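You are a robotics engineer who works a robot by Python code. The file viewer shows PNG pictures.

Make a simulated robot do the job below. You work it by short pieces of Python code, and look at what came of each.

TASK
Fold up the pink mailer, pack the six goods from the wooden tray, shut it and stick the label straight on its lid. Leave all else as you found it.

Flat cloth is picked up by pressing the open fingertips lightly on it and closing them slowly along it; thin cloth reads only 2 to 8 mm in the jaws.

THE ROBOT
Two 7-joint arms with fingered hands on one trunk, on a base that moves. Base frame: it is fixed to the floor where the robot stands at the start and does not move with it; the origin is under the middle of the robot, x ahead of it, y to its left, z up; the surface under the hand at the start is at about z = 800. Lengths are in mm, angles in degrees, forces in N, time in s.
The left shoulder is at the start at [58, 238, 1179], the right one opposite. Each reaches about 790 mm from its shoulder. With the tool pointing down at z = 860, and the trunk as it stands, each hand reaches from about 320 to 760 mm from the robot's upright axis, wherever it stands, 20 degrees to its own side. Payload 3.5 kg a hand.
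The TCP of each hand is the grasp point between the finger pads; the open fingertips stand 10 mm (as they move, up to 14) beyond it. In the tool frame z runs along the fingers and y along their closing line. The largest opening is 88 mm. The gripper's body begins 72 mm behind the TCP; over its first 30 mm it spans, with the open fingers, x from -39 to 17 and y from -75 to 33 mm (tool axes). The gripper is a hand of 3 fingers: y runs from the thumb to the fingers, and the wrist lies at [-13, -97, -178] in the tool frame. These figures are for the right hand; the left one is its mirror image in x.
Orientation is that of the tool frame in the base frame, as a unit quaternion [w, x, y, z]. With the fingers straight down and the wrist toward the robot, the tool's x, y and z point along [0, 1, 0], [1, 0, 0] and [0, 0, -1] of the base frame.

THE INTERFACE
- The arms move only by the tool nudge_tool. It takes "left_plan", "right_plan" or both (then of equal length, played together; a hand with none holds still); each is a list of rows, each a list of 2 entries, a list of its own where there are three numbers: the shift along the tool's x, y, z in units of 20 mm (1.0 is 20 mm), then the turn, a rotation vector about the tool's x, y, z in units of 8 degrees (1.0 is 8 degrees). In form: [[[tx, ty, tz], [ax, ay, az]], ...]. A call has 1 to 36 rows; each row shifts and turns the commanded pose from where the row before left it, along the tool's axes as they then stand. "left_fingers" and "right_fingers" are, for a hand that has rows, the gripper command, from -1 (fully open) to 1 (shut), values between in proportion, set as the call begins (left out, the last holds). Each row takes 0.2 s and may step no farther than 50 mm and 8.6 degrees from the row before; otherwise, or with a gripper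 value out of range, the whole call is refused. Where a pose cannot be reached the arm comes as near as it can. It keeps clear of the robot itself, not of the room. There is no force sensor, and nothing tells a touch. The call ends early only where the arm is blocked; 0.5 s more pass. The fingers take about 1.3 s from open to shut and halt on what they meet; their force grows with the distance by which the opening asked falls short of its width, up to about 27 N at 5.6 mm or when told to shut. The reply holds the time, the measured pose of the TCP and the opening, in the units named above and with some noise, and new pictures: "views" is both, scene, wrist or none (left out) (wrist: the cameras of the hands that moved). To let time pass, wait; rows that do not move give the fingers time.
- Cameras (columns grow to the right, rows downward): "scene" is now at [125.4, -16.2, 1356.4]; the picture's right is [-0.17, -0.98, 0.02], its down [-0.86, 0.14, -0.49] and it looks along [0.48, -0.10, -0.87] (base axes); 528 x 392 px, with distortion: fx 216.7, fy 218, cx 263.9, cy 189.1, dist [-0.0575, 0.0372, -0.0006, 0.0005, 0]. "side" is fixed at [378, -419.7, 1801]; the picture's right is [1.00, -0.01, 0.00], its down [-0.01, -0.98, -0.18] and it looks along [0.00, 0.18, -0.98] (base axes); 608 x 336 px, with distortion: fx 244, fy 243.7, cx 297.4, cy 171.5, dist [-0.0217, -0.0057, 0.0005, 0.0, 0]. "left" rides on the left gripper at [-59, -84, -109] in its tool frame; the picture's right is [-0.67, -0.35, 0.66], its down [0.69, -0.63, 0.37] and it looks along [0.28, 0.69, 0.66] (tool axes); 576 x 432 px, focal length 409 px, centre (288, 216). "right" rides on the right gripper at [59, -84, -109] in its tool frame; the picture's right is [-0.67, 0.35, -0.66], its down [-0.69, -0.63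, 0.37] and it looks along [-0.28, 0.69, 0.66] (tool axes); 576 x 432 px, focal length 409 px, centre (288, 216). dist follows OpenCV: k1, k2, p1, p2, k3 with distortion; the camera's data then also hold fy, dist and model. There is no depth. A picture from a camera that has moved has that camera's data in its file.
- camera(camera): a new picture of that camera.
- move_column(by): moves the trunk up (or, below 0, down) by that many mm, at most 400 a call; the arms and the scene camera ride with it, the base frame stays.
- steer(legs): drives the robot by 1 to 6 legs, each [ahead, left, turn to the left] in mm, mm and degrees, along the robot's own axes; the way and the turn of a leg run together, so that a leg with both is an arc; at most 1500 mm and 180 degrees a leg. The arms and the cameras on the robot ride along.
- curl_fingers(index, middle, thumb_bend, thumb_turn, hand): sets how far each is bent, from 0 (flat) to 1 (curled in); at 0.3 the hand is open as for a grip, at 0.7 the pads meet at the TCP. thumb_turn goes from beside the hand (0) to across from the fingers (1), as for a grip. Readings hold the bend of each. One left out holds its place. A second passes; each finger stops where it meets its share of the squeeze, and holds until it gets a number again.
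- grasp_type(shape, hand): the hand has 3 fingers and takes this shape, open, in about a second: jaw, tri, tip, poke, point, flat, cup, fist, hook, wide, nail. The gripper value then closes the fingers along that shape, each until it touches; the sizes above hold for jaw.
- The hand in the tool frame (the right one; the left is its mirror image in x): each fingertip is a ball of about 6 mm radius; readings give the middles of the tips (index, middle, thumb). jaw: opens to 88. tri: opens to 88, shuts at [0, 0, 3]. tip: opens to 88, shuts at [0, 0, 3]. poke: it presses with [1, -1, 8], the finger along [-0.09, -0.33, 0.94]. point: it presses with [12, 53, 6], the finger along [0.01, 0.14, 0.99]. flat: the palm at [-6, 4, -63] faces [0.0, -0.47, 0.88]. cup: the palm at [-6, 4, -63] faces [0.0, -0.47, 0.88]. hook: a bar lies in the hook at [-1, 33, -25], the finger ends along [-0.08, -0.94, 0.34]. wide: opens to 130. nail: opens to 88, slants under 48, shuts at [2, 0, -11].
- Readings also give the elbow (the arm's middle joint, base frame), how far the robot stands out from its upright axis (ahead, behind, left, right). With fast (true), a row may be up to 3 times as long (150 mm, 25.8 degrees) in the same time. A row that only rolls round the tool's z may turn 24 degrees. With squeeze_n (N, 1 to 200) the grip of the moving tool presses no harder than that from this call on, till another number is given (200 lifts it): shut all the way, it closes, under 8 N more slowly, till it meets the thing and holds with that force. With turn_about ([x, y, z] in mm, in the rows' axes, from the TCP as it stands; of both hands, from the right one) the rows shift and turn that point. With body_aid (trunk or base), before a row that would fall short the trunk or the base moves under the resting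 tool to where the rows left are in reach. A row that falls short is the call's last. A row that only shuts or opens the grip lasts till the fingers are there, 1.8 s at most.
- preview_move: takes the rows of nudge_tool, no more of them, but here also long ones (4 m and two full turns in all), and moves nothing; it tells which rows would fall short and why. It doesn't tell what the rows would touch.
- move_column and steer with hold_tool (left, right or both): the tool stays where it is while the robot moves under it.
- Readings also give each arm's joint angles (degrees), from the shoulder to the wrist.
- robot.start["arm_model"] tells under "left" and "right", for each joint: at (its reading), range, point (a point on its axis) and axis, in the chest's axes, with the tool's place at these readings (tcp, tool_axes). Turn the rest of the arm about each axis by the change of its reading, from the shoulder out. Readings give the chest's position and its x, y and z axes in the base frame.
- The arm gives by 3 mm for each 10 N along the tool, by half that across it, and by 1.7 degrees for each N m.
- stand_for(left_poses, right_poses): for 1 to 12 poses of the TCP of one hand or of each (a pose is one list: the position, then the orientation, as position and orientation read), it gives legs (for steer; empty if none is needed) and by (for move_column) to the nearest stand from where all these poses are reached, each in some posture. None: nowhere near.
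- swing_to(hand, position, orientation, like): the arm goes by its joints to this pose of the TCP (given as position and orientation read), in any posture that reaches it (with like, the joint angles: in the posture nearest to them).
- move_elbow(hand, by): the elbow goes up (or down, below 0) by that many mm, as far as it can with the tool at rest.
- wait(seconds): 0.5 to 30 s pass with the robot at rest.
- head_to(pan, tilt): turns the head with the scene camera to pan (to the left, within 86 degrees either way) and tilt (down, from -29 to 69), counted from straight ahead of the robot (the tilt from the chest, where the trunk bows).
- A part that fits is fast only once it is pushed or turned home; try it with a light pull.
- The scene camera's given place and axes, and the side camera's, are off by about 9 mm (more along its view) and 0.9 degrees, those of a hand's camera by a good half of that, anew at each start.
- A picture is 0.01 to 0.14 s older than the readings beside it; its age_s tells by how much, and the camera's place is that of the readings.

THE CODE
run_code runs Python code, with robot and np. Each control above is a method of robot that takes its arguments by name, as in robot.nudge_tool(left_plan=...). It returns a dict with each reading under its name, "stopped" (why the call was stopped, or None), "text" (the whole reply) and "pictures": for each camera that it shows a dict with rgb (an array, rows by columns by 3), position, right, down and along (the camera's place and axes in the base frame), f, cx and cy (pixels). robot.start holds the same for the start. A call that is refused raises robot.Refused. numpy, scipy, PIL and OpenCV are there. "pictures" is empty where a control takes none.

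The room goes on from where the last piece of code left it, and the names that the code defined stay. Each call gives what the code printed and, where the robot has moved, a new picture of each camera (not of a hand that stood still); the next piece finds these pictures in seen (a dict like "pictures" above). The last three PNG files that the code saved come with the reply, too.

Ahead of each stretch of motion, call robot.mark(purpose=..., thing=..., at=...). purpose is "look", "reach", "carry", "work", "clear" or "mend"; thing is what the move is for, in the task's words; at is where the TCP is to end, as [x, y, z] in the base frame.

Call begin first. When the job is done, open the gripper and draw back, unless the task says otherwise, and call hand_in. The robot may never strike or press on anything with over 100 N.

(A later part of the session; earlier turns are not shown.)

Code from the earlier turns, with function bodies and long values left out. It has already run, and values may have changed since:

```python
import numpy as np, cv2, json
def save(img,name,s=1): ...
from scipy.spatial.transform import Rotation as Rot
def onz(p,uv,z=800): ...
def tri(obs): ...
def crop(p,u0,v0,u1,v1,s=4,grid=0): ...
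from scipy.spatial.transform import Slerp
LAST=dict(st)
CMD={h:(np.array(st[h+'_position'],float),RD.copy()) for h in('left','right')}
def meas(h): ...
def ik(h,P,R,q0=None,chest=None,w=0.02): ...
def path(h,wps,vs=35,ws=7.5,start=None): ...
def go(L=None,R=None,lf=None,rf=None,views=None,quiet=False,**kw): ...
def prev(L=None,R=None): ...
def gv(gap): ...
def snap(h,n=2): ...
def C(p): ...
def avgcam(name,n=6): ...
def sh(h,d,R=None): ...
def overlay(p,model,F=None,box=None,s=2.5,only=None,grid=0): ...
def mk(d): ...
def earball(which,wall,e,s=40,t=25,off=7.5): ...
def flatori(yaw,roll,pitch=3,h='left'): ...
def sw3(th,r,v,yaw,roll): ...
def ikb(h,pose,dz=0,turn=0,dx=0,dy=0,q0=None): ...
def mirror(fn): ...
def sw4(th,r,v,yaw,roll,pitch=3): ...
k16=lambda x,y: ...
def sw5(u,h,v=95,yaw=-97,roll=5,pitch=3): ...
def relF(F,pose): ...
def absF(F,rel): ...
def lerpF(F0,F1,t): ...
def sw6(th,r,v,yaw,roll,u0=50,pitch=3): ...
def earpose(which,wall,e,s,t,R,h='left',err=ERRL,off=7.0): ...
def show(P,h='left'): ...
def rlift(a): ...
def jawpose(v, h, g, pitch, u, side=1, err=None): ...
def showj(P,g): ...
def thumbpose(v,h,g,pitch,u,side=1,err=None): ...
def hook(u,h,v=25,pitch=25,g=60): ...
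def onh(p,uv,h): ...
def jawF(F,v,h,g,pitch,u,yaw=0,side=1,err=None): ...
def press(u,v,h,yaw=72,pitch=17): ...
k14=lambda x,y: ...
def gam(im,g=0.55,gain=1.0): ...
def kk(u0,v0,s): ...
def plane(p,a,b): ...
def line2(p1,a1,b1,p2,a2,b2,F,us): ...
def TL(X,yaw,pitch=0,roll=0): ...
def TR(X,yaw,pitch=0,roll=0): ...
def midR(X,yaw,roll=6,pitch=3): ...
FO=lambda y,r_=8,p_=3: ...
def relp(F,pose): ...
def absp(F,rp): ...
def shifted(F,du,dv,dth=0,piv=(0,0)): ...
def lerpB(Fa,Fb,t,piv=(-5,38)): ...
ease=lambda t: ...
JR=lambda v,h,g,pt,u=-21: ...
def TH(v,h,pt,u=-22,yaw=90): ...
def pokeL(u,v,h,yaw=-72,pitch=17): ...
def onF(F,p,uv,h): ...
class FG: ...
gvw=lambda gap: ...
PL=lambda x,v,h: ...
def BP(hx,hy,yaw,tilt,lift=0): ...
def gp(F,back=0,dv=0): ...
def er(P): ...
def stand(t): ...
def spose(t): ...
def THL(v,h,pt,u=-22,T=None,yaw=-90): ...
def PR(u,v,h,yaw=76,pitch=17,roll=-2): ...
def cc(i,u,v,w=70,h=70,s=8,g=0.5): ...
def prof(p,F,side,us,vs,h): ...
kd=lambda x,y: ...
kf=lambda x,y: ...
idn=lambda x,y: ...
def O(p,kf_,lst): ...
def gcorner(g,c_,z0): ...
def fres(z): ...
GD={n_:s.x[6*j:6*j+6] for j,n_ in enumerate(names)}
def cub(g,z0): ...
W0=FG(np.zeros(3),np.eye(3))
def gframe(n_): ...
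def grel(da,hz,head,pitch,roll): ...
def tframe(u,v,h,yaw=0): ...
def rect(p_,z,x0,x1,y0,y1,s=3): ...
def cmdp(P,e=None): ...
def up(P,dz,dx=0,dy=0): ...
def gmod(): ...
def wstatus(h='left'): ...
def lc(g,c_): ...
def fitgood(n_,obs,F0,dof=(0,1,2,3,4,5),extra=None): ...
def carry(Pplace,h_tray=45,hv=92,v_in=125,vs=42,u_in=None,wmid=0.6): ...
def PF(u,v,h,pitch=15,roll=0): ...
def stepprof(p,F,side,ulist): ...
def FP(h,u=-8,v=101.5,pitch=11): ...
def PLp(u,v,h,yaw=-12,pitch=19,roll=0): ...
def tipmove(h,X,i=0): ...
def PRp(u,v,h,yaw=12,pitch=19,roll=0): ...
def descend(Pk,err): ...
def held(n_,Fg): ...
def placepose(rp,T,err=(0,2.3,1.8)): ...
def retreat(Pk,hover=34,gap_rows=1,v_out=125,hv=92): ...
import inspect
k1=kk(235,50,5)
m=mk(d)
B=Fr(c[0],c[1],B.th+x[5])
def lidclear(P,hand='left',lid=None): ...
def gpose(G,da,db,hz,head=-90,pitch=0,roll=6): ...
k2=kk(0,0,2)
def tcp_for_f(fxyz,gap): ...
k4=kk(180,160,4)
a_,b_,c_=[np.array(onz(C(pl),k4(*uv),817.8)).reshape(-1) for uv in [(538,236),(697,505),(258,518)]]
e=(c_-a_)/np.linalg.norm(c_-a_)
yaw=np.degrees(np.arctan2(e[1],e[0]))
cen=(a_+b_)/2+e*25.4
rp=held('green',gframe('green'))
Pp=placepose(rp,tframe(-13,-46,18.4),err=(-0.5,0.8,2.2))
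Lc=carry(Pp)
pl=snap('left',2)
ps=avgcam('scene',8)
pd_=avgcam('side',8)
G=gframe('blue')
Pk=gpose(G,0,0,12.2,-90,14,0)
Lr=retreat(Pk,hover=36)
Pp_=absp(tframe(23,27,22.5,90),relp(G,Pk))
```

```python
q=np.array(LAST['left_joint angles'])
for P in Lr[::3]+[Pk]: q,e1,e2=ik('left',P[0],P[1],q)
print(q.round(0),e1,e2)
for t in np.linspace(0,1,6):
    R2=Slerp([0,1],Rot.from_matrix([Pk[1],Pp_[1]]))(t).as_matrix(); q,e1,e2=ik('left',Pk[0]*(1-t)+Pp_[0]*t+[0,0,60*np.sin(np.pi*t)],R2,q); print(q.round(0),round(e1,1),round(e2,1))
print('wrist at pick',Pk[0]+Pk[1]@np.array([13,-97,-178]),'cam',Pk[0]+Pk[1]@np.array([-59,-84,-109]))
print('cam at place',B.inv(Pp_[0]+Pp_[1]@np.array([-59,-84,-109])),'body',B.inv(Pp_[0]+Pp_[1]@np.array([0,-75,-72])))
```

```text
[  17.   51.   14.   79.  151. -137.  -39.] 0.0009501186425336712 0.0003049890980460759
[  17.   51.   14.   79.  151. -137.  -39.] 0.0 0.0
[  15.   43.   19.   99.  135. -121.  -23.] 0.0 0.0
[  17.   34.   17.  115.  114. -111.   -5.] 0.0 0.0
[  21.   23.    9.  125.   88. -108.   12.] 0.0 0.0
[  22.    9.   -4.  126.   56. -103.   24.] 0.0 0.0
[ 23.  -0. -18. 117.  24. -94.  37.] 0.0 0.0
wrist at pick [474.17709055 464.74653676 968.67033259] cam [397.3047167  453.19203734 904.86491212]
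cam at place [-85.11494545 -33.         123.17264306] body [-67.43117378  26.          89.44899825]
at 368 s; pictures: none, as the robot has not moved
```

```python
robot.mark(purpose='clear',thing='green good',at=[float(v) for v in up(CMD['left'],10)[0]])
go(Lr[:1],lf=gv(41),quiet=True)
robot.mark(purpose='reach',thing='blue good on the tray',at=[float(v) for v in Pk[0]])
go(Lr[1:])
pl=snap('left',3); ps=avgcam('scene',6); pr=snap('right',2)
save(overlay(pl,gmod(),W0,None,2,only=['blue']),'a.png')
save(overlay(ps,m,B,(235,50,435,230),5,only=['floor','strip','lid']),'b.png')
```

```text
t 374.1
left B [-183.   339.    56.1] err [-1.5  0.4  2.4] aerr [ 0.2 -0.1  0.4] gap 41.6 bend [0.51, 0.51, 0.51, 1.0] q [15.7, 55.6, 14.5, 84.0, 155.6, -135.1, -35.4] elb [188.4, 459.5, 956.1]
   tips(B) [[-180.7, 312.5, 59.8], [-167.4, 315.6, 59.2], [-189.7, 363.6, 48.1]] tool [[-4.5, 26.3, 2.7], [9.1, 26.5, 3.4], [-0.3, -26.7, 1.6]]
at 374 s; pictures: scene, left, side, a.png, b.png
```

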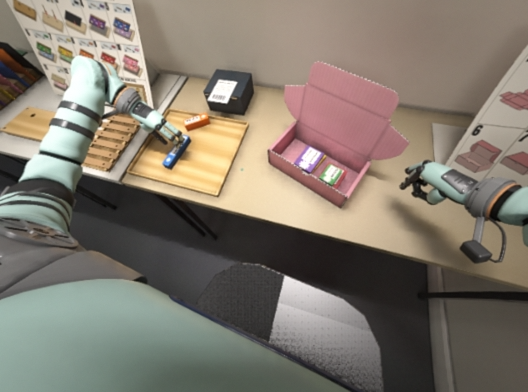

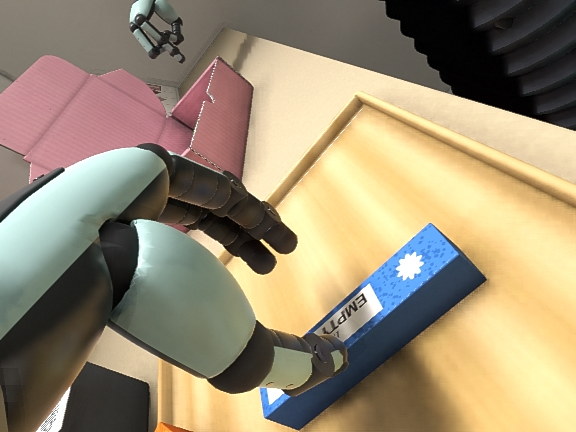

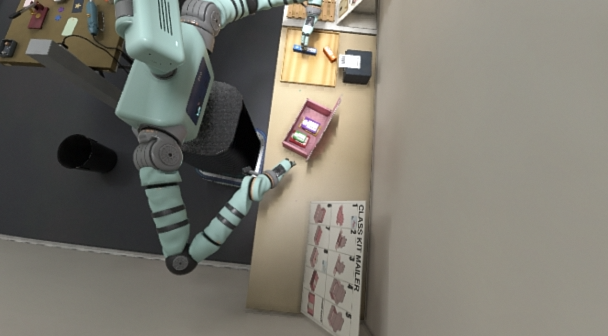

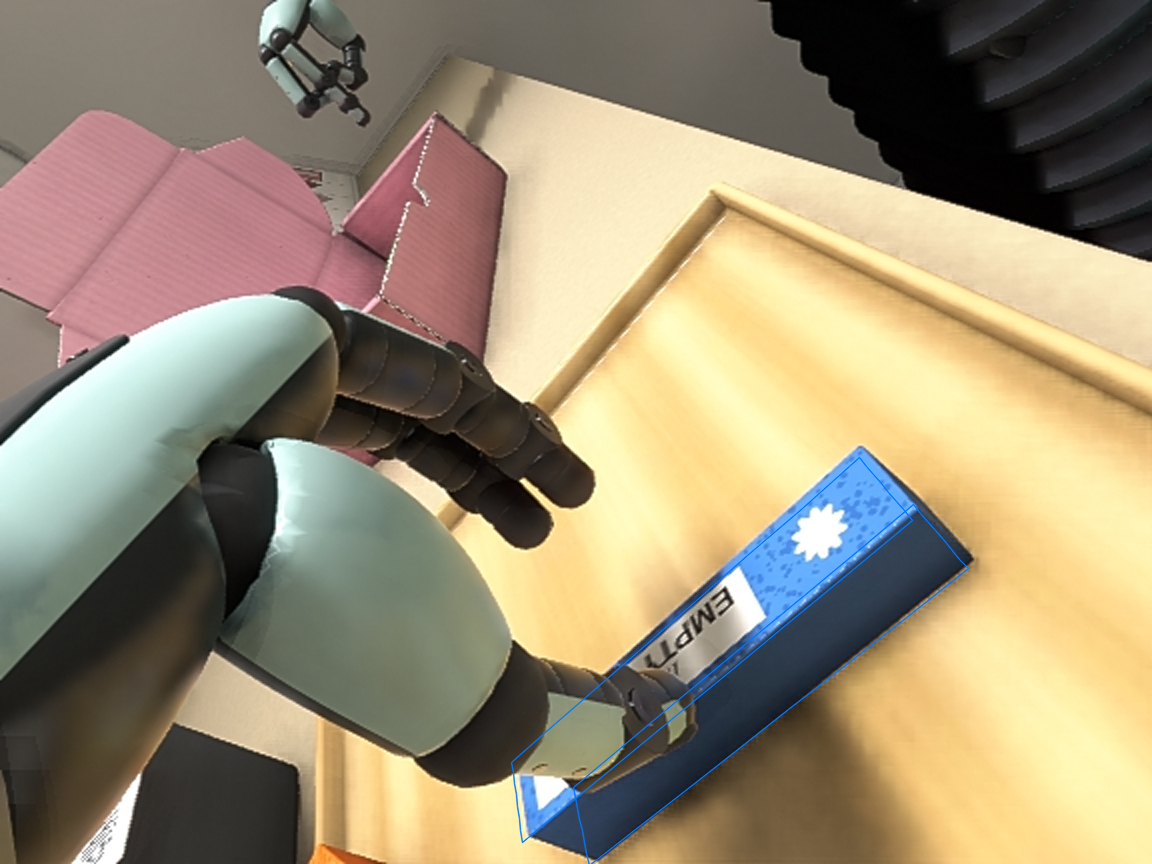

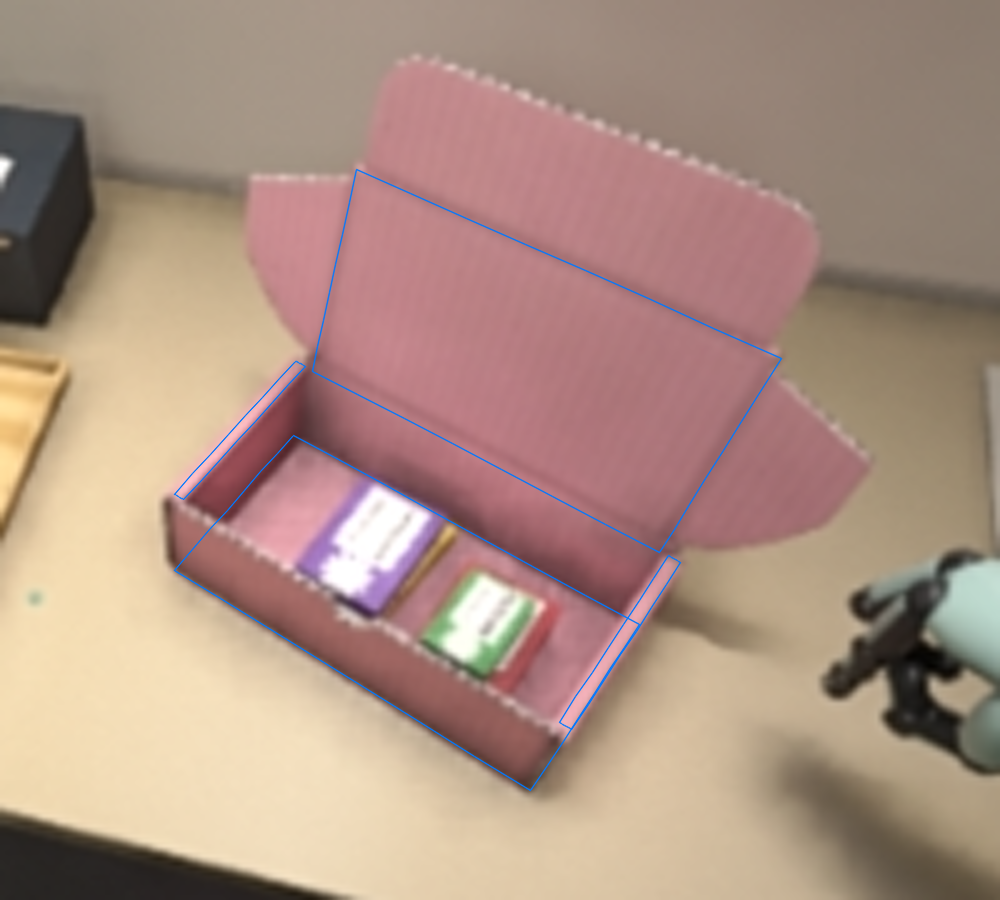

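```python
for nm,h_,pts in [('purple',22.3,[(368,476),(444,514),(378,607),(298,565)]),('green',31.8,[(472,568),(540,601),(491,674),(422,638)]),('red',18.2,[(560,606),(468,560)])]:
    print(nm,[onh(ps,k1(*uv),h_).round(1) for uv in pts])
Fb=fitgood('blue',O(pl,k2,[('--t',(861,446)),('-+t',(916,506)),('-+b',(973,561)),('++t',(530,836)),('++b',(598,858))]),gframe('blue'),dof=(0,1,5))
cb=Fb.p((0,0,0)); yb=np.degrees(np.arctan2(Fb.R[1,0],Fb.R[0,0])); print(cb,yb)
GD['blue'][:3]=[cb[0],cb[1],yb]; G=gframe('blue'); Pk=gpose(G,0,0,12.2,-90,14,0)
go(descend(Pk,(-1,1.8,2.2)),lf=gv(34))
p,Rm=meas('left'); T_=np.array(LAST['left_fingertips'])@Rm.T+p; print([G.inv(t).round(1) for t in T_])
go([CMD['left']],lf=gv(9),squeeze_n=10)
p,Rm=meas('left'); T_=np.array(LAST['left_fingertips'])@Rm.T+p; print([G.inv(t).round(1) for t in T_])
pl=snap('left',3); save(overlay(pl,gmod(),W0,None,2,only=['blue']),'a.png')
```

```text
purple [array([40.7, 49.1, 22.3]), array([42.7,  3.6, 22.3]), array([-25.2,   1.2,  22.3]), array([-27.8,  47.6,  22.3])]
green [array([ 15.6, -26.6,  31.8]), array([ 18.2, -63. ,  31.8]), array([-30.8, -63.8,  31.8]), array([-33.1, -27.4,  31.8])]
red [array([ 30.9, -71.2,  18.2]), array([ 28. , -20.2,  18.2])]
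blue [-2.1 -0.8  0.   0.   0.   0.7] res [0.6 0.5 1.8 0.6 1.2]
[427.98595554 333.72295794 804.19226906] -12.858991205521777
t 375.2
left B [-184.9  338.6   21. ] err [-2.7  1.1  3.8] aerr [ 0.1 -0.   0.1] gap 31.8 bend [0.55, 0.55, 0.56, 1.0] q [15.0, 51.3, 14.8, 81.3, 150.4, -135.1, -39.6] elb [180.8, 442.2, 939.3]
   tips(B) [[-184.6, 316.6, 23.4], [-170.3, 318.9, 23.0], [-189.5, 357.9, 14.0]] tool [[-5.4, 21.3, 2.8], [8.9, 22.7, 3.6], [0.6, -20.9, 2.1]]
[array([ -7.3, -20.9,  19.2]), array([  7. , -22.4,  18.8]), array([-1.4, 20.2,  9.8])]
t 376.3
left B [-186.4  337.6   18.1] err [-4.2  0.1  0.9] aerr [ 0.1 -0.   0.1] gap 20.7 bend [0.61, 0.61, 0.61, 1.0] q [14.9, 51.1, 14.8, 81.4, 150.2, -135.0, -39.6] elb [184.5, 446.3, 935.9]
   tips(B) [[-186.1, 320.7, 18.4], [-173.1, 324.6, 19.6], [-190.2, 350.1, 12.7]] tool [[-4.1, 16.0, 3.6], [9.5, 15.9, 2.4], [-0.4, -13.9, 2.1]]
[array([ -7.7, -16.5,  14.2]), array([  5.9, -16.1,  15.4]), array([-4.1, 12.9,  8.5])]
at 376 s; pictures: scene, left, side, a.png
```

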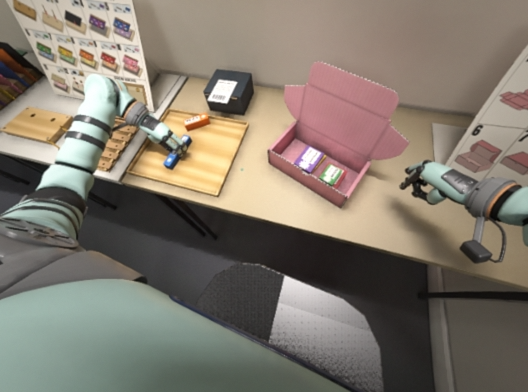

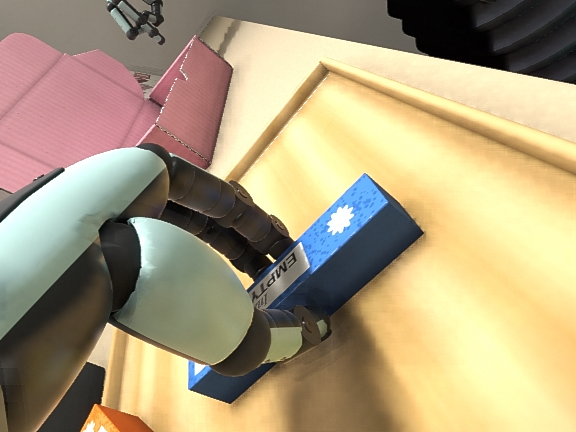

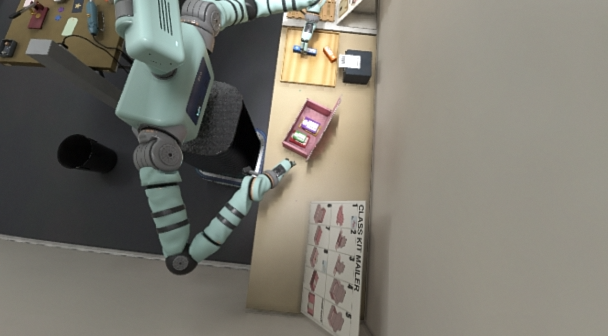

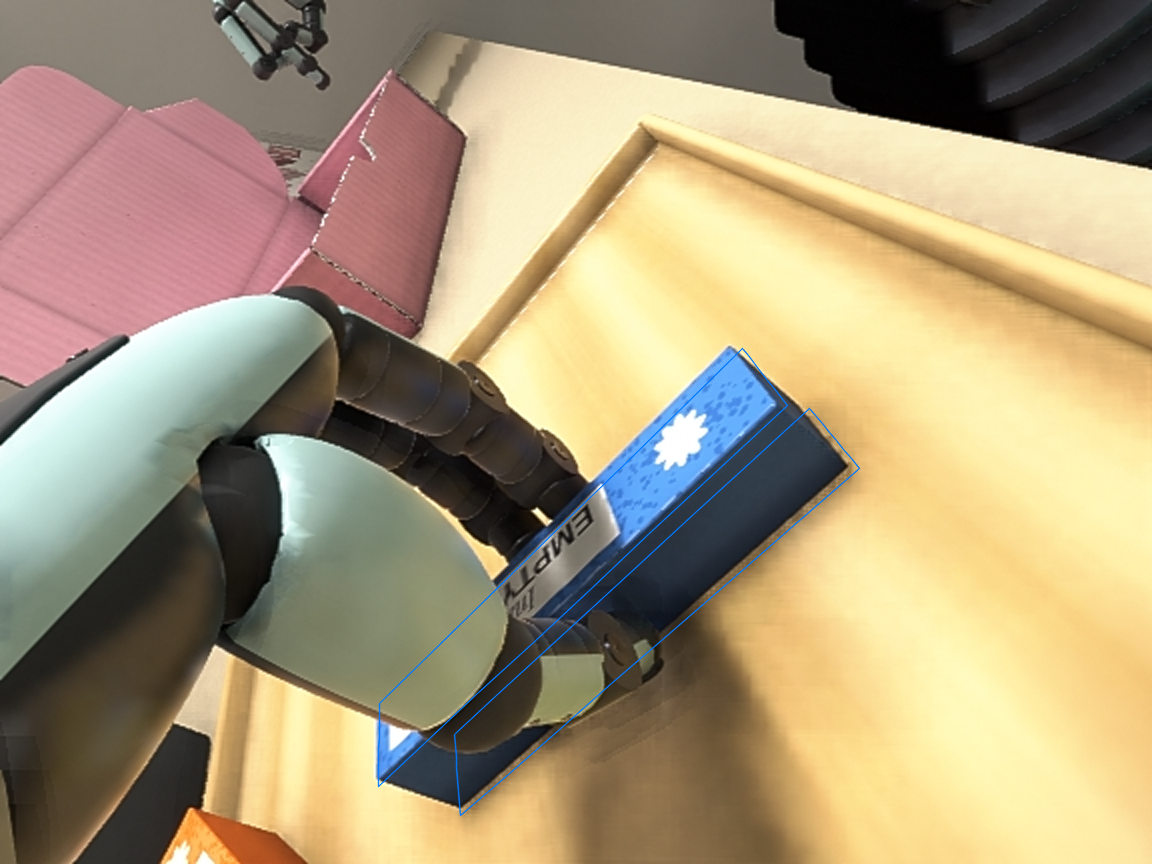

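```python
rp=held('blue',gframe('blue'))
Pp=placepose(rp,tframe(25.5,30.5,22.4,90),err=(-0.5,0.8,2.2))
X=B.inv(Pp[0]); print(X.round(1))
P0=CMD['left']; sl=Slerp([0,1],Rot.from_matrix([P0[1],Pp[1]])); X0=B.inv(P0[0]); S=lambda t:sl(t).as_matrix()
way=[up(P0,9)+(9,),up(P0,30)+(21,),(B.p((-130,285,80)),S(0.35),42),(B.p((-55,200,93)),S(0.75),42),(B.p((0,115,94)),S(1),42),(B.p((X[0]-4,X[1]+14,90)),Pp[1],38),(B.p((X[0]-1,X[1]+1,72)),Pp[1],24),up(Pp,10)+(20,),up(Pp,2.5)+(8,),Pp]
Lc=path('left',way,ws=8); print(len(Lc)); prev(Lc)
for P in Lc[1::2]: print(B.inv(P[0]).round(0),min(lidclear(P).values()))
```

```text
[24.4 26.1 34.1]
21
every row is in reach
left fingertips at the last pose, as now bent (base frame): [[477.0, -49.0, 836.0], [484.0, -37.0, 836.0], [454.0, -31.0, 830.0]]
[-182.  338.   47.] 206
[-156.  311.   64.] 184
[-130.  285.   80.] 160
[-93. 243.  86.] 124
[-55. 200.  93.] 91
[-18. 143.  94.] 59
[ 7. 90. 93.] 37
[20. 40. 90.] 23
[24. 27. 58.] 12
[24. 26. 37.] 6
at 376 s; pictures: scene, side
```

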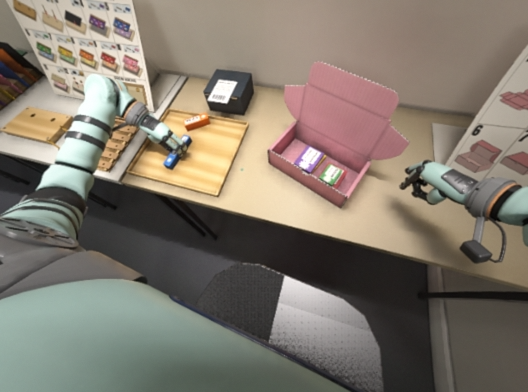

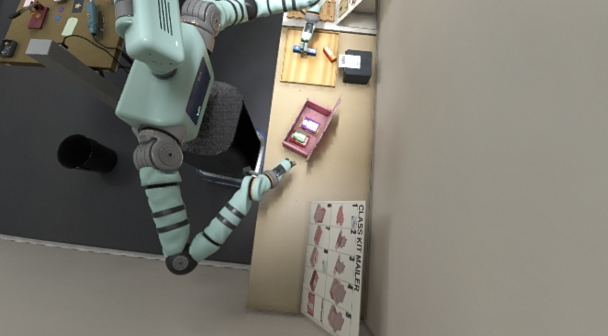

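```python
robot.mark(purpose='carry',thing='blue good into the mailer',at=[float(v) for v in Pp[0]])
go(Lc)
pl=snap('left',2); pr=snap('right',2); ps=avgcam('scene',6); pd_=avgcam('side',8)
save(pl['rgb'],'a.png',1.5); save(overlay(pr,m,B,(0,0,340,290),3,only=['floor','strip']),'b.png')
save(overlay(pd_,gmod(),W0,(275,25,365,155),7,only=['orange']),'c.png')
```

```text
t 381.0
left B [25.7 24.4 39.3] err [ 1.3 -1.6  5.2] aerr [-0.   0.   0.4] gap 20.7 bend [0.62, 0.61, 0.61, 1.0] q [29.4, 14.6, -28.0, 117.4, 30.1, -94.8, 55.4] elb [211.2, 246.8, 853.3]
   tips(B) [[42.1, 20.5, 39.7], [41.6, 34.1, 40.8], [13.2, 24.3, 34.1]] tool [[-4.1, 16.0, 3.6], [9.5, 15.9, 2.4], [-0.1, -13.4, 2.0]]
at 381 s; pictures: scene, left, side, a.png, b.png, c.png
```

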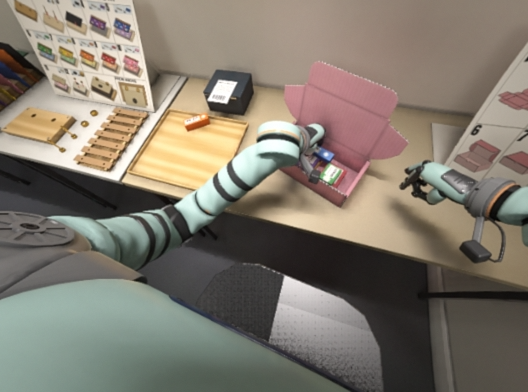

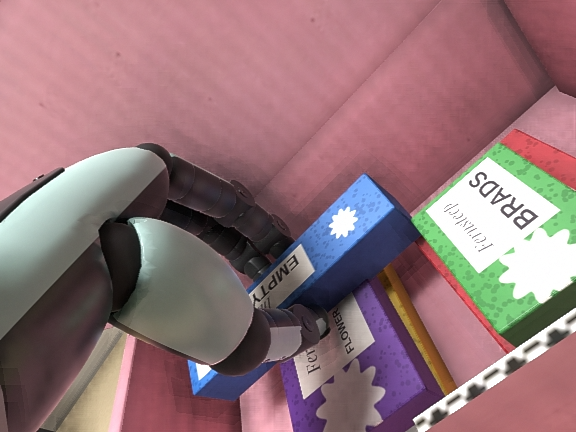

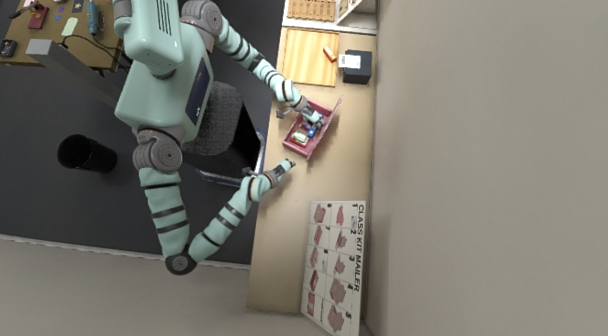

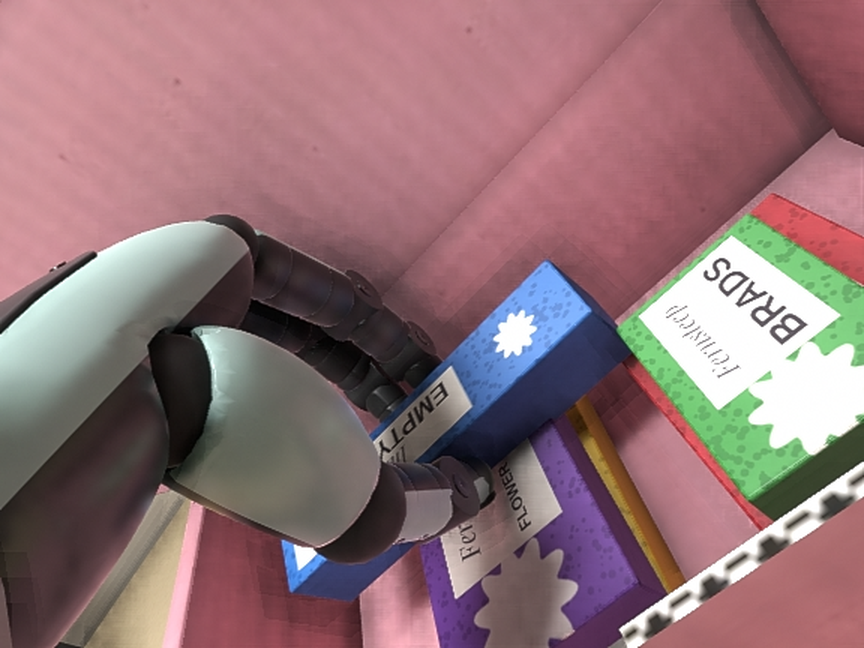

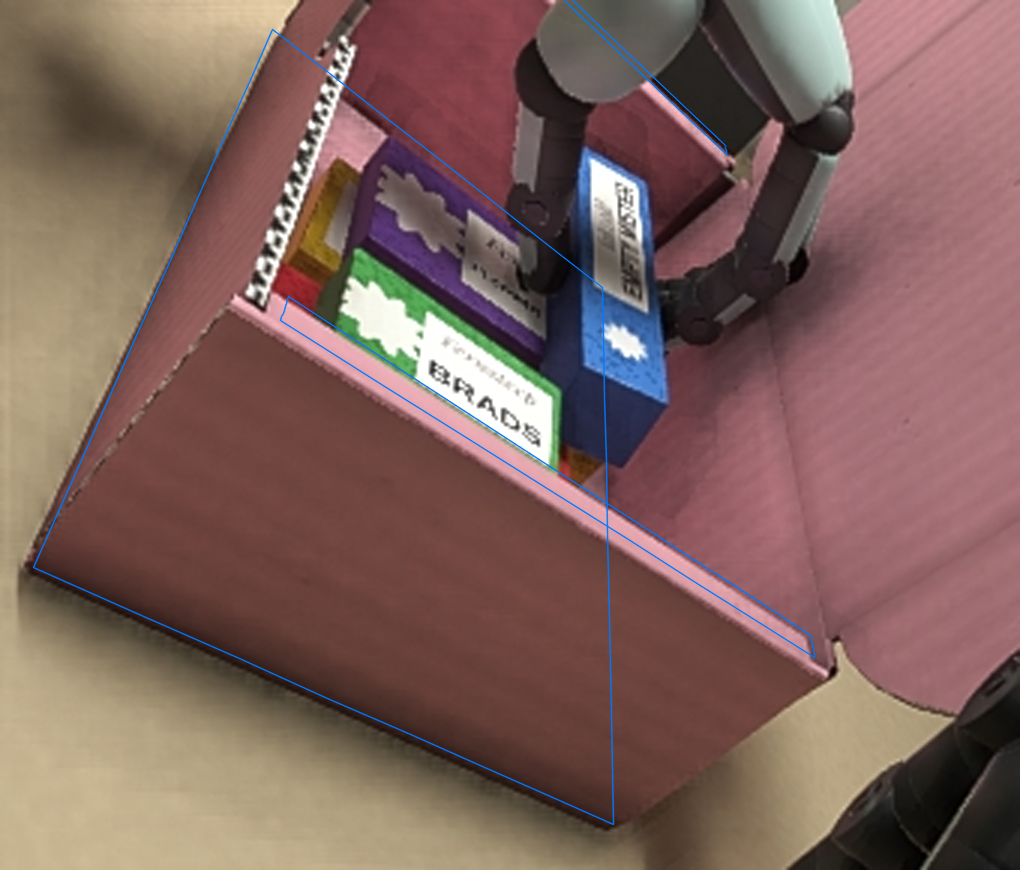

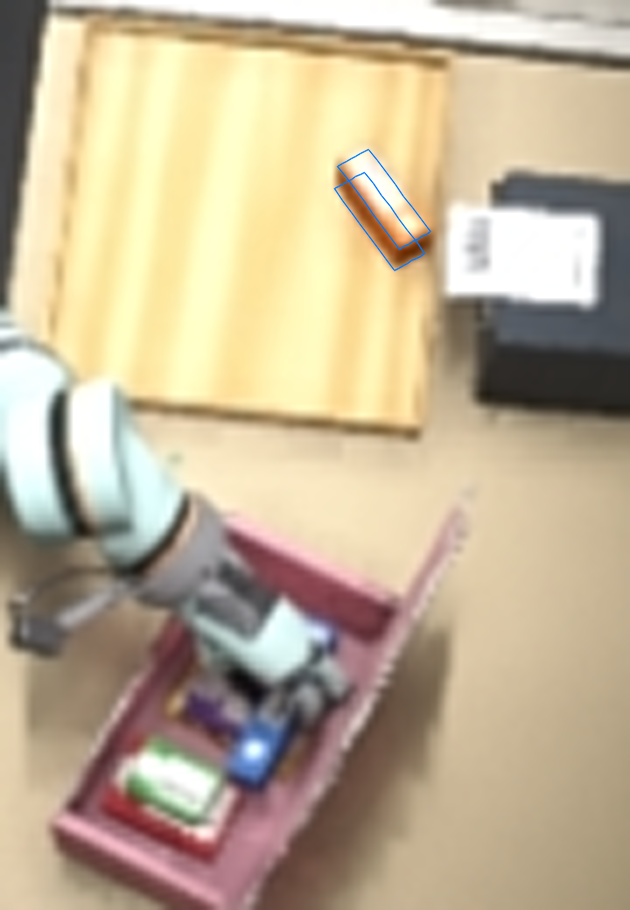

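```python
go([sh('left',B.R@np.array([-0.5,2,-3.2]))])
GD['orange'][:2]+=[0.0,0.5]; G=gframe('orange')
Pk=gpose(G,-2,0,13.5,90,6,0)
P0=CMD['left']; X=B.inv(P0[0]); sl=Slerp([0,1],Rot.from_matrix([P0[1],Pk[1]])); S=lambda t:sl(t).as_matrix(); H=cmdp(up(Pk,38)); XH=B.inv(H[0]); print(XH)
way=[up(P0,12)+(12,),(B.p((X[0]-2,X[1]+2,66)),S(0.03),24),(B.p((X[0]-12,X[1]+25,88)),S(0.12),32),(B.p((-12,125,92)),S(0.4),44),(B.p((-55,250,85)),S(0.8),46),(B.p((XH[0]-3,XH[1]-22,68)),S(1),42),H+(22,)]
Lr=[P0]+path('left',way,ws=8); prev(Lr); print(len(Lr))
for P in Lr[::2]: print(B.inv(P[0]).round(0),min(lidclear(P).values()),P[0].round(0))
q=np.array(LAST['left_joint angles'])
for P in Lr[::3]+[Pk]: q,e1,e2=ik('left',P[0],P[1],q)
print(q.round(0),e1,e2)
```

```text
t 381.6
left B [23.6 26.6 39. ] err [-1.3 -1.4  8.1] aerr [-0.3 -0.   0.5] gap 21.8 bend [0.6, 0.61, 0.61, 1.0] q [29.2, 15.0, -27.7, 117.4, 30.4, -94.2, 55.1] elb [208.7, 247.3, 849.5]
   tips(B) [[42.1, 21.0, 39.7], [39.3, 37.8, 40.0], [11.0, 24.8, 35.9]] tool [[-5.8, 18.0, 3.8], [11.0, 15.5, 2.8], [-1.7, -13.0, 0.0]]
[-71.71258081 370.45318766  57.02809897]
every row is in reach
left fingertips at the last pose, as now bent (base frame): [[556.0, 317.0, 857.0], [547.0, 330.0, 857.0], [529.0, 304.0, 856.0]]
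16
[25. 28. 31.] 4 [467. -38. 831.]
[23. 30. 66.] 15 [466. -35. 866.]
[13. 53. 88.] 32 [468. -10. 888.]
[ -4. 101.  91.] 53 [475.  40. 891.]
[-26. 167.  90.] 82 [486. 108. 890.]
[-55. 250.  85.] 115 [500. 196. 885.]
[-68. 316.  74.] 124 [519. 260. 874.]
[-73. 359.  63.] 126 [535. 301. 863.]
[  22.   21.   13.  109.   27. -109.   71.] 0.001418941576498906 0.0005699183538883586
at 382 s; pictures: scene, side
```

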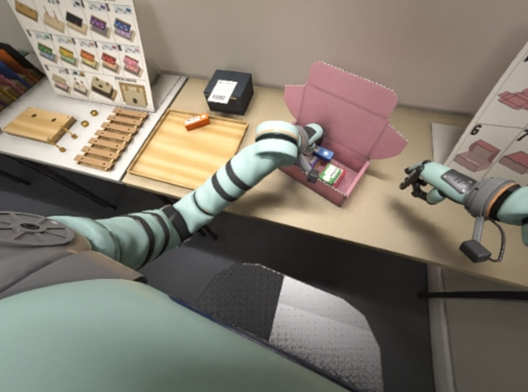

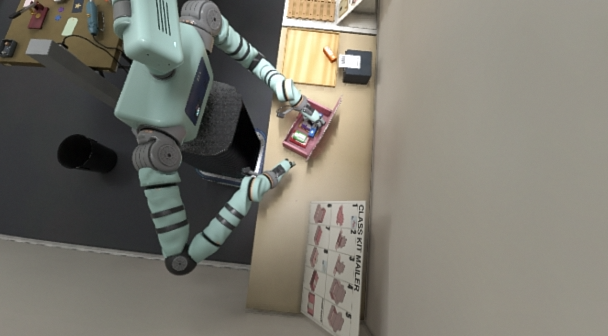

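```python
pl=snap('left',3); pr=snap('right',3)
save(gam(crop(pl,160,120,560,432,2.5),0.75),'a.png'); save(gam(crop(pr,90,30,270,180,6),0.7),'b.png')
```

```text
at 382 s; pictures: a.png, b.png
```

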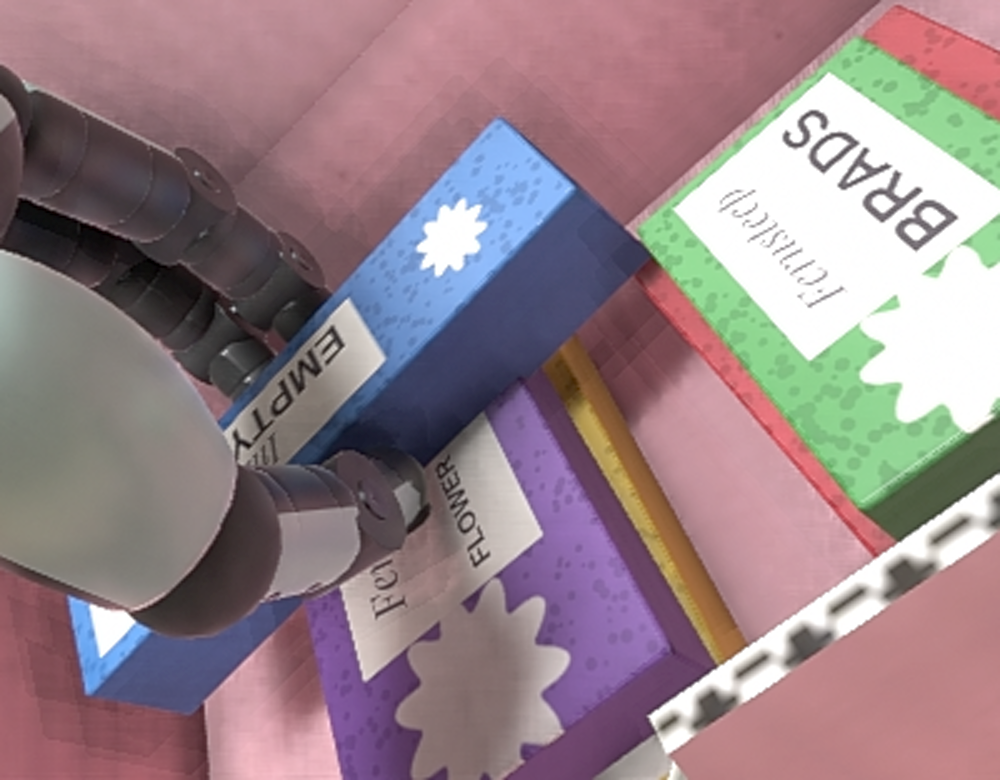

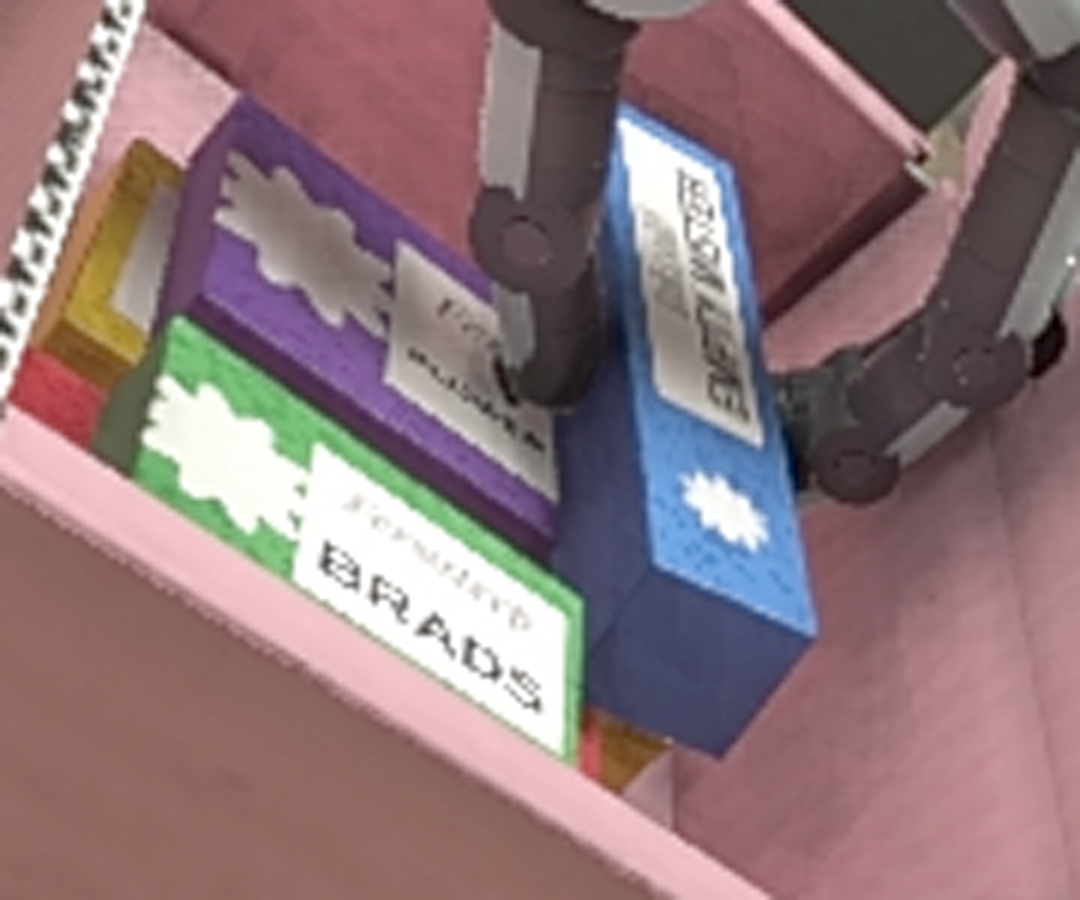

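```python
robot.mark(purpose='clear',thing='blue good',at=[float(v) for v in up(CMD['left'],12)[0]])
go([up(P0,4)],lf=gv(28),quiet=True)
robot.mark(purpose='reach',thing='orange good on the tray',at=[float(v) for v in Pk[0]])
way[0]=up(P0,16)+(12,)
go(path('left',way,ws=8))
pl=snap('left',3); ps=avgcam('scene',6); pr=snap('right',2)
save(overlay(pl,gmod(),W0,None,2,only=['orange']),'a.png')
save(overlay(ps,m,B,(235,50,435,230),5,only=['floor','strip','lid']),'b.png')
save(gam(crop(pr,60,10,300,230,4),0.8),'c.png')
```

```text
t 385.7
left B [-74.9 373.   60.2] err [-3.2  2.6  3.2] aerr [-0.2  0.2  0.5] gap 27.4 bend [0.57, 0.58, 0.57, 1.0] q [24.4, 24.3, 13.2, 113.5, 36.6, -121.0, 77.2] elb [206.0, 320.6, 863.5]
   tips(B) [[-60.9, 387.0, 58.2], [-72.9, 395.1, 59.4], [-84.4, 356.4, 56.4]] tool [[-5.2, 18.8, 3.9], [9.3, 19.9, 2.8], [-0.1, -19.4, 1.9]]
at 386 s; pictures: scene, left, side, a.png, b.png, c.png
```

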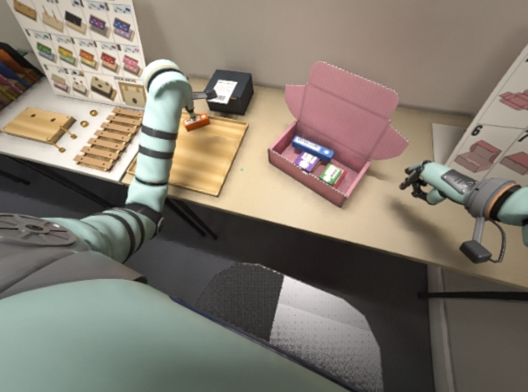

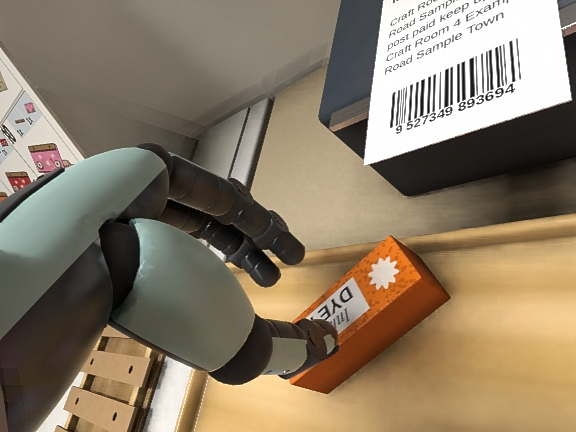

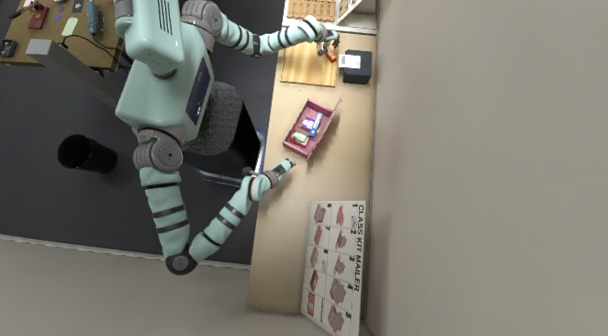

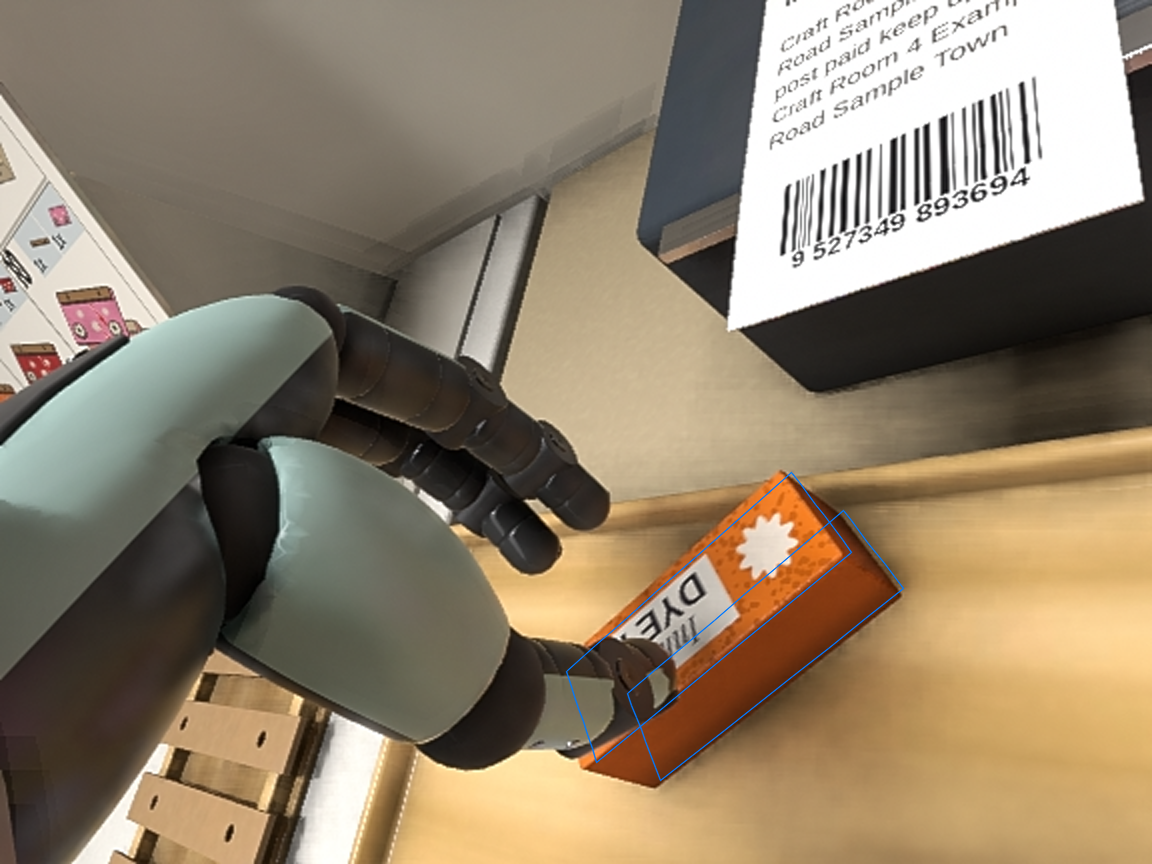

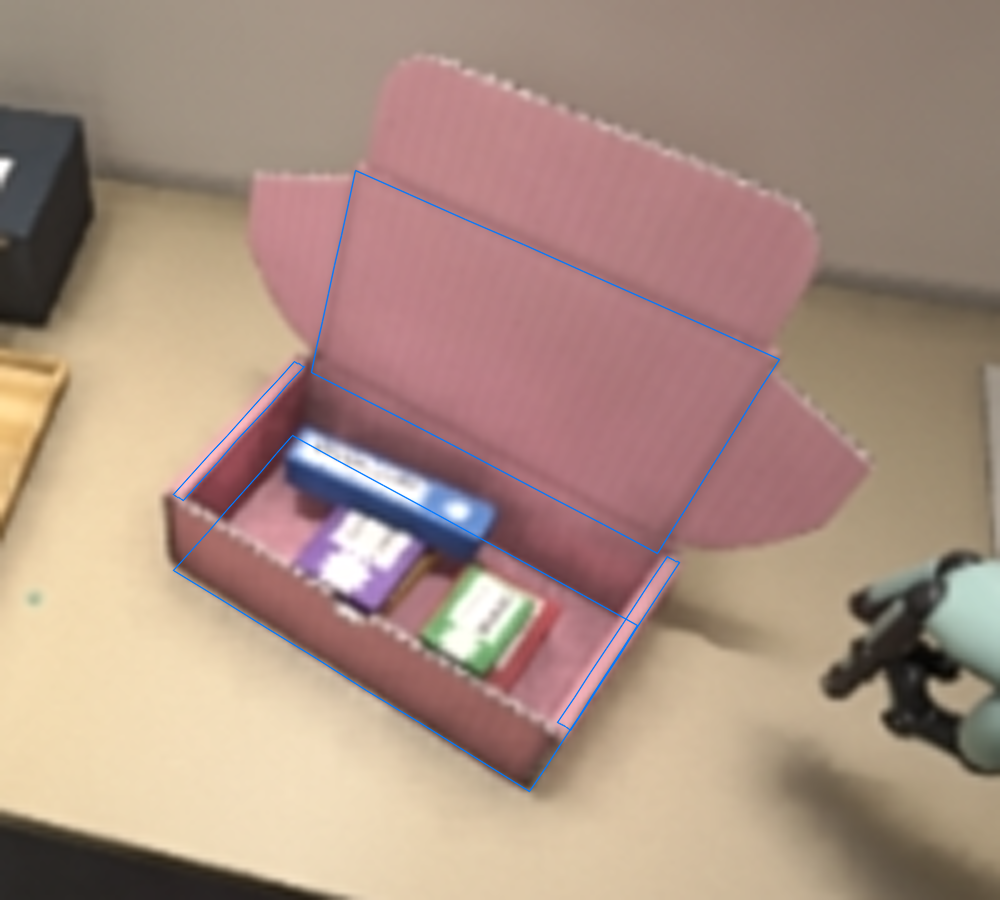

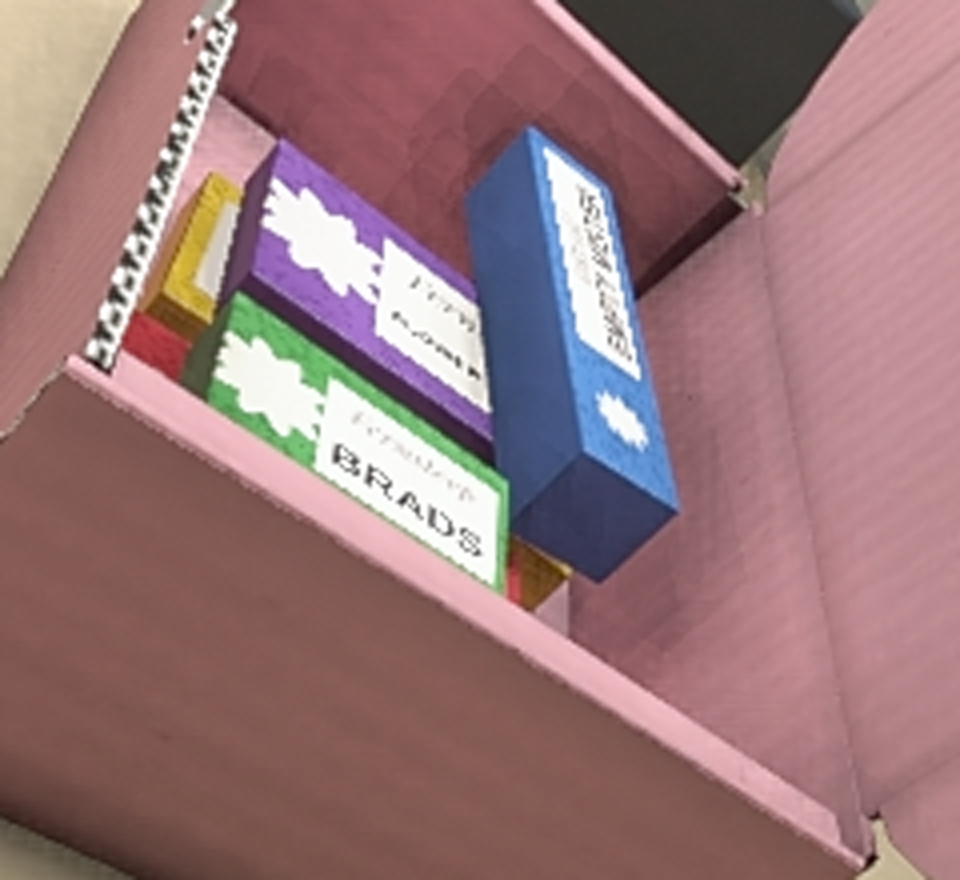

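```python
pl_lab1=pl; pr5=pr; ps5=ps
k5=kk(60,10,4)
# heights of the stack by two views
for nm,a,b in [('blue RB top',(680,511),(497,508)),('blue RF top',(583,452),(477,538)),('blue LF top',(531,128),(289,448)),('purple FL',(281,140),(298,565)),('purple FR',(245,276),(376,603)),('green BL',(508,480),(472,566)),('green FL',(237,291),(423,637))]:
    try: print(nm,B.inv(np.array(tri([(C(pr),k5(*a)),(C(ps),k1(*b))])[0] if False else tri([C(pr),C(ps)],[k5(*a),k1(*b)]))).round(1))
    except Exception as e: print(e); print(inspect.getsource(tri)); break
Fb=fitgood('orange',O(pl,k2,[('++t',(783,472)),('+-t',(845,553)),('+-b',(902,592)),('--t',(581,768)),('--b',(657,787))]),gframe('orange'),dof=(0,1,5))
cb=Fb.p((0,0,0)); yb=np.degrees(np.arctan2(Fb.R[1,0],Fb.R[0,0])); print(cb,yb)
```

```text
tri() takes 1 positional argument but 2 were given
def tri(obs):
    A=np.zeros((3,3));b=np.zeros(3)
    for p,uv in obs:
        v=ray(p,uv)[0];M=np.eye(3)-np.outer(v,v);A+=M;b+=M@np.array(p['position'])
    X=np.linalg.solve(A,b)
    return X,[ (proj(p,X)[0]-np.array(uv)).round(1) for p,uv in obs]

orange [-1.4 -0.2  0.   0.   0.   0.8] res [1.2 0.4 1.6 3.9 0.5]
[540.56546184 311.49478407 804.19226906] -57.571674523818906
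at 386 s; pictures: none, as the robot has not moved
```

```python
for nm,a,b in [('blue RB top',(680,511),(497,508)),('blue RF top',(583,452),(477,538)),('blue LF top',(531,128),(289,448)),('purple FL',(281,140),(298,565)),('purple FR',(245,276),(376,603)),('green BL',(508,480),(472,566)),('green FL',(237,291),(423,637))]:
    X_,e_=tri([(C(pr5),k5(*a)),(C(ps5),k1(*b))]); print(nm,B.inv(X_).round(1),e_)
GD['orange'][:3]=[cb[0],cb[1],yb]; G=gframe('orange'); Pk=gpose(G,-1,0,13.5,90,6,0)
err=B.R@np.array([-2.5,2.2,3.0])
P=(Pk[0]-err,Pk[1])
go(path('left',[up(P,28)+(10,),up(P,18)+(10,),up(P,6)+(12,),P+(6,)]),lf=gv(37))
p,Rm=meas('left'); T_=np.array(LAST['left_fingertips'])@Rm.T+p; print([G.inv(t).round(1) for t in T_])
go([CMD['left']],lf=gv(12),squeeze_n=10)
p,Rm=meas('left'); T_=np.array(LAST['left_fingertips'])@Rm.T+p; print([G.inv(t).round(1) for t in T_])
pl=snap('left',3); pl_lab2=pl; save(overlay(pl,gmod(),W0,None,2,only=['orange']),'a.png')
```

```text
blue RB top [ 42.4 -21.8  48. ] [array([0.4, 0.1]), array([-0.1,  0.1])]
blue RF top [ 22.1 -22.6  46.5] [array([0.6, 0.1]), array([-0.1,  0.1])]
blue LF top [12.1 82.9 47.7] [array([2.6, 0.5]), array([-0.4,  0.7])]
purple FL [-29.9  46.   26.7] [array([0.2, 0. ]), array([-0. ,  0.1])]
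purple FR [-27.4   1.9  24.7] [array([3.9, 0.5]), array([-0.4,  0.9])]
green BL [ 14.3 -27.   36.1] [array([-0.1, -0. ]), array([ 0., -0.])]
green FL [-35.1 -28.7  37.1] [array([0.3, 0. ]), array([-0. ,  0.1])]
t 387.0
left B [-75.2 370.6  19.2] err [-4.8  1.   1.5] aerr [-0.1  0.   0.2] gap 36.4 bend [0.53, 0.53, 0.53, 1.0] q [20.4, 25.6, 9.0, 110.3, 31.9, -111.9, 78.2] elb [184.5, 330.2, 860.1]
   tips(B) [[-58.3, 389.0, 17.6], [-70.7, 396.6, 17.0], [-88.5, 348.6, 14.3]] tool [[-5.7, 24.1, 4.1], [8.8, 24.5, 4.7], [0.7, -26.0, 2.2]]
[array([ 4.2, 22.4, 13.4]), array([-10.3,  22.8,  12.8]), array([ -2. , -27.7,  10.1])]
t 388.1
left B [-75.3 370.5  19.4] err [-4.9  0.8  1.7] aerr [-0.1 -0.1  0.1] gap 22.7 bend [0.6, 0.6, 0.6, 1.0] q [20.4, 25.6, 9.1, 110.3, 31.9, -111.9, 78.2] elb [184.5, 330.2, 860.1]
   tips(B) [[-62.4, 383.2, 18.5], [-75.3, 391.3, 17.9], [-83.3, 356.2, 15.4]] tool [[-4.9, 17.2, 2.7], [10.3, 17.9, 3.4], [-0.1, -16.7, 2.3]]
[array([ 3.5, 15.2, 14.3]), array([-11.7,  16. ,  13.7]), array([ -1.2, -18.5,  11.2])]
at 388 s; pictures: scene, left, side, a.png
```

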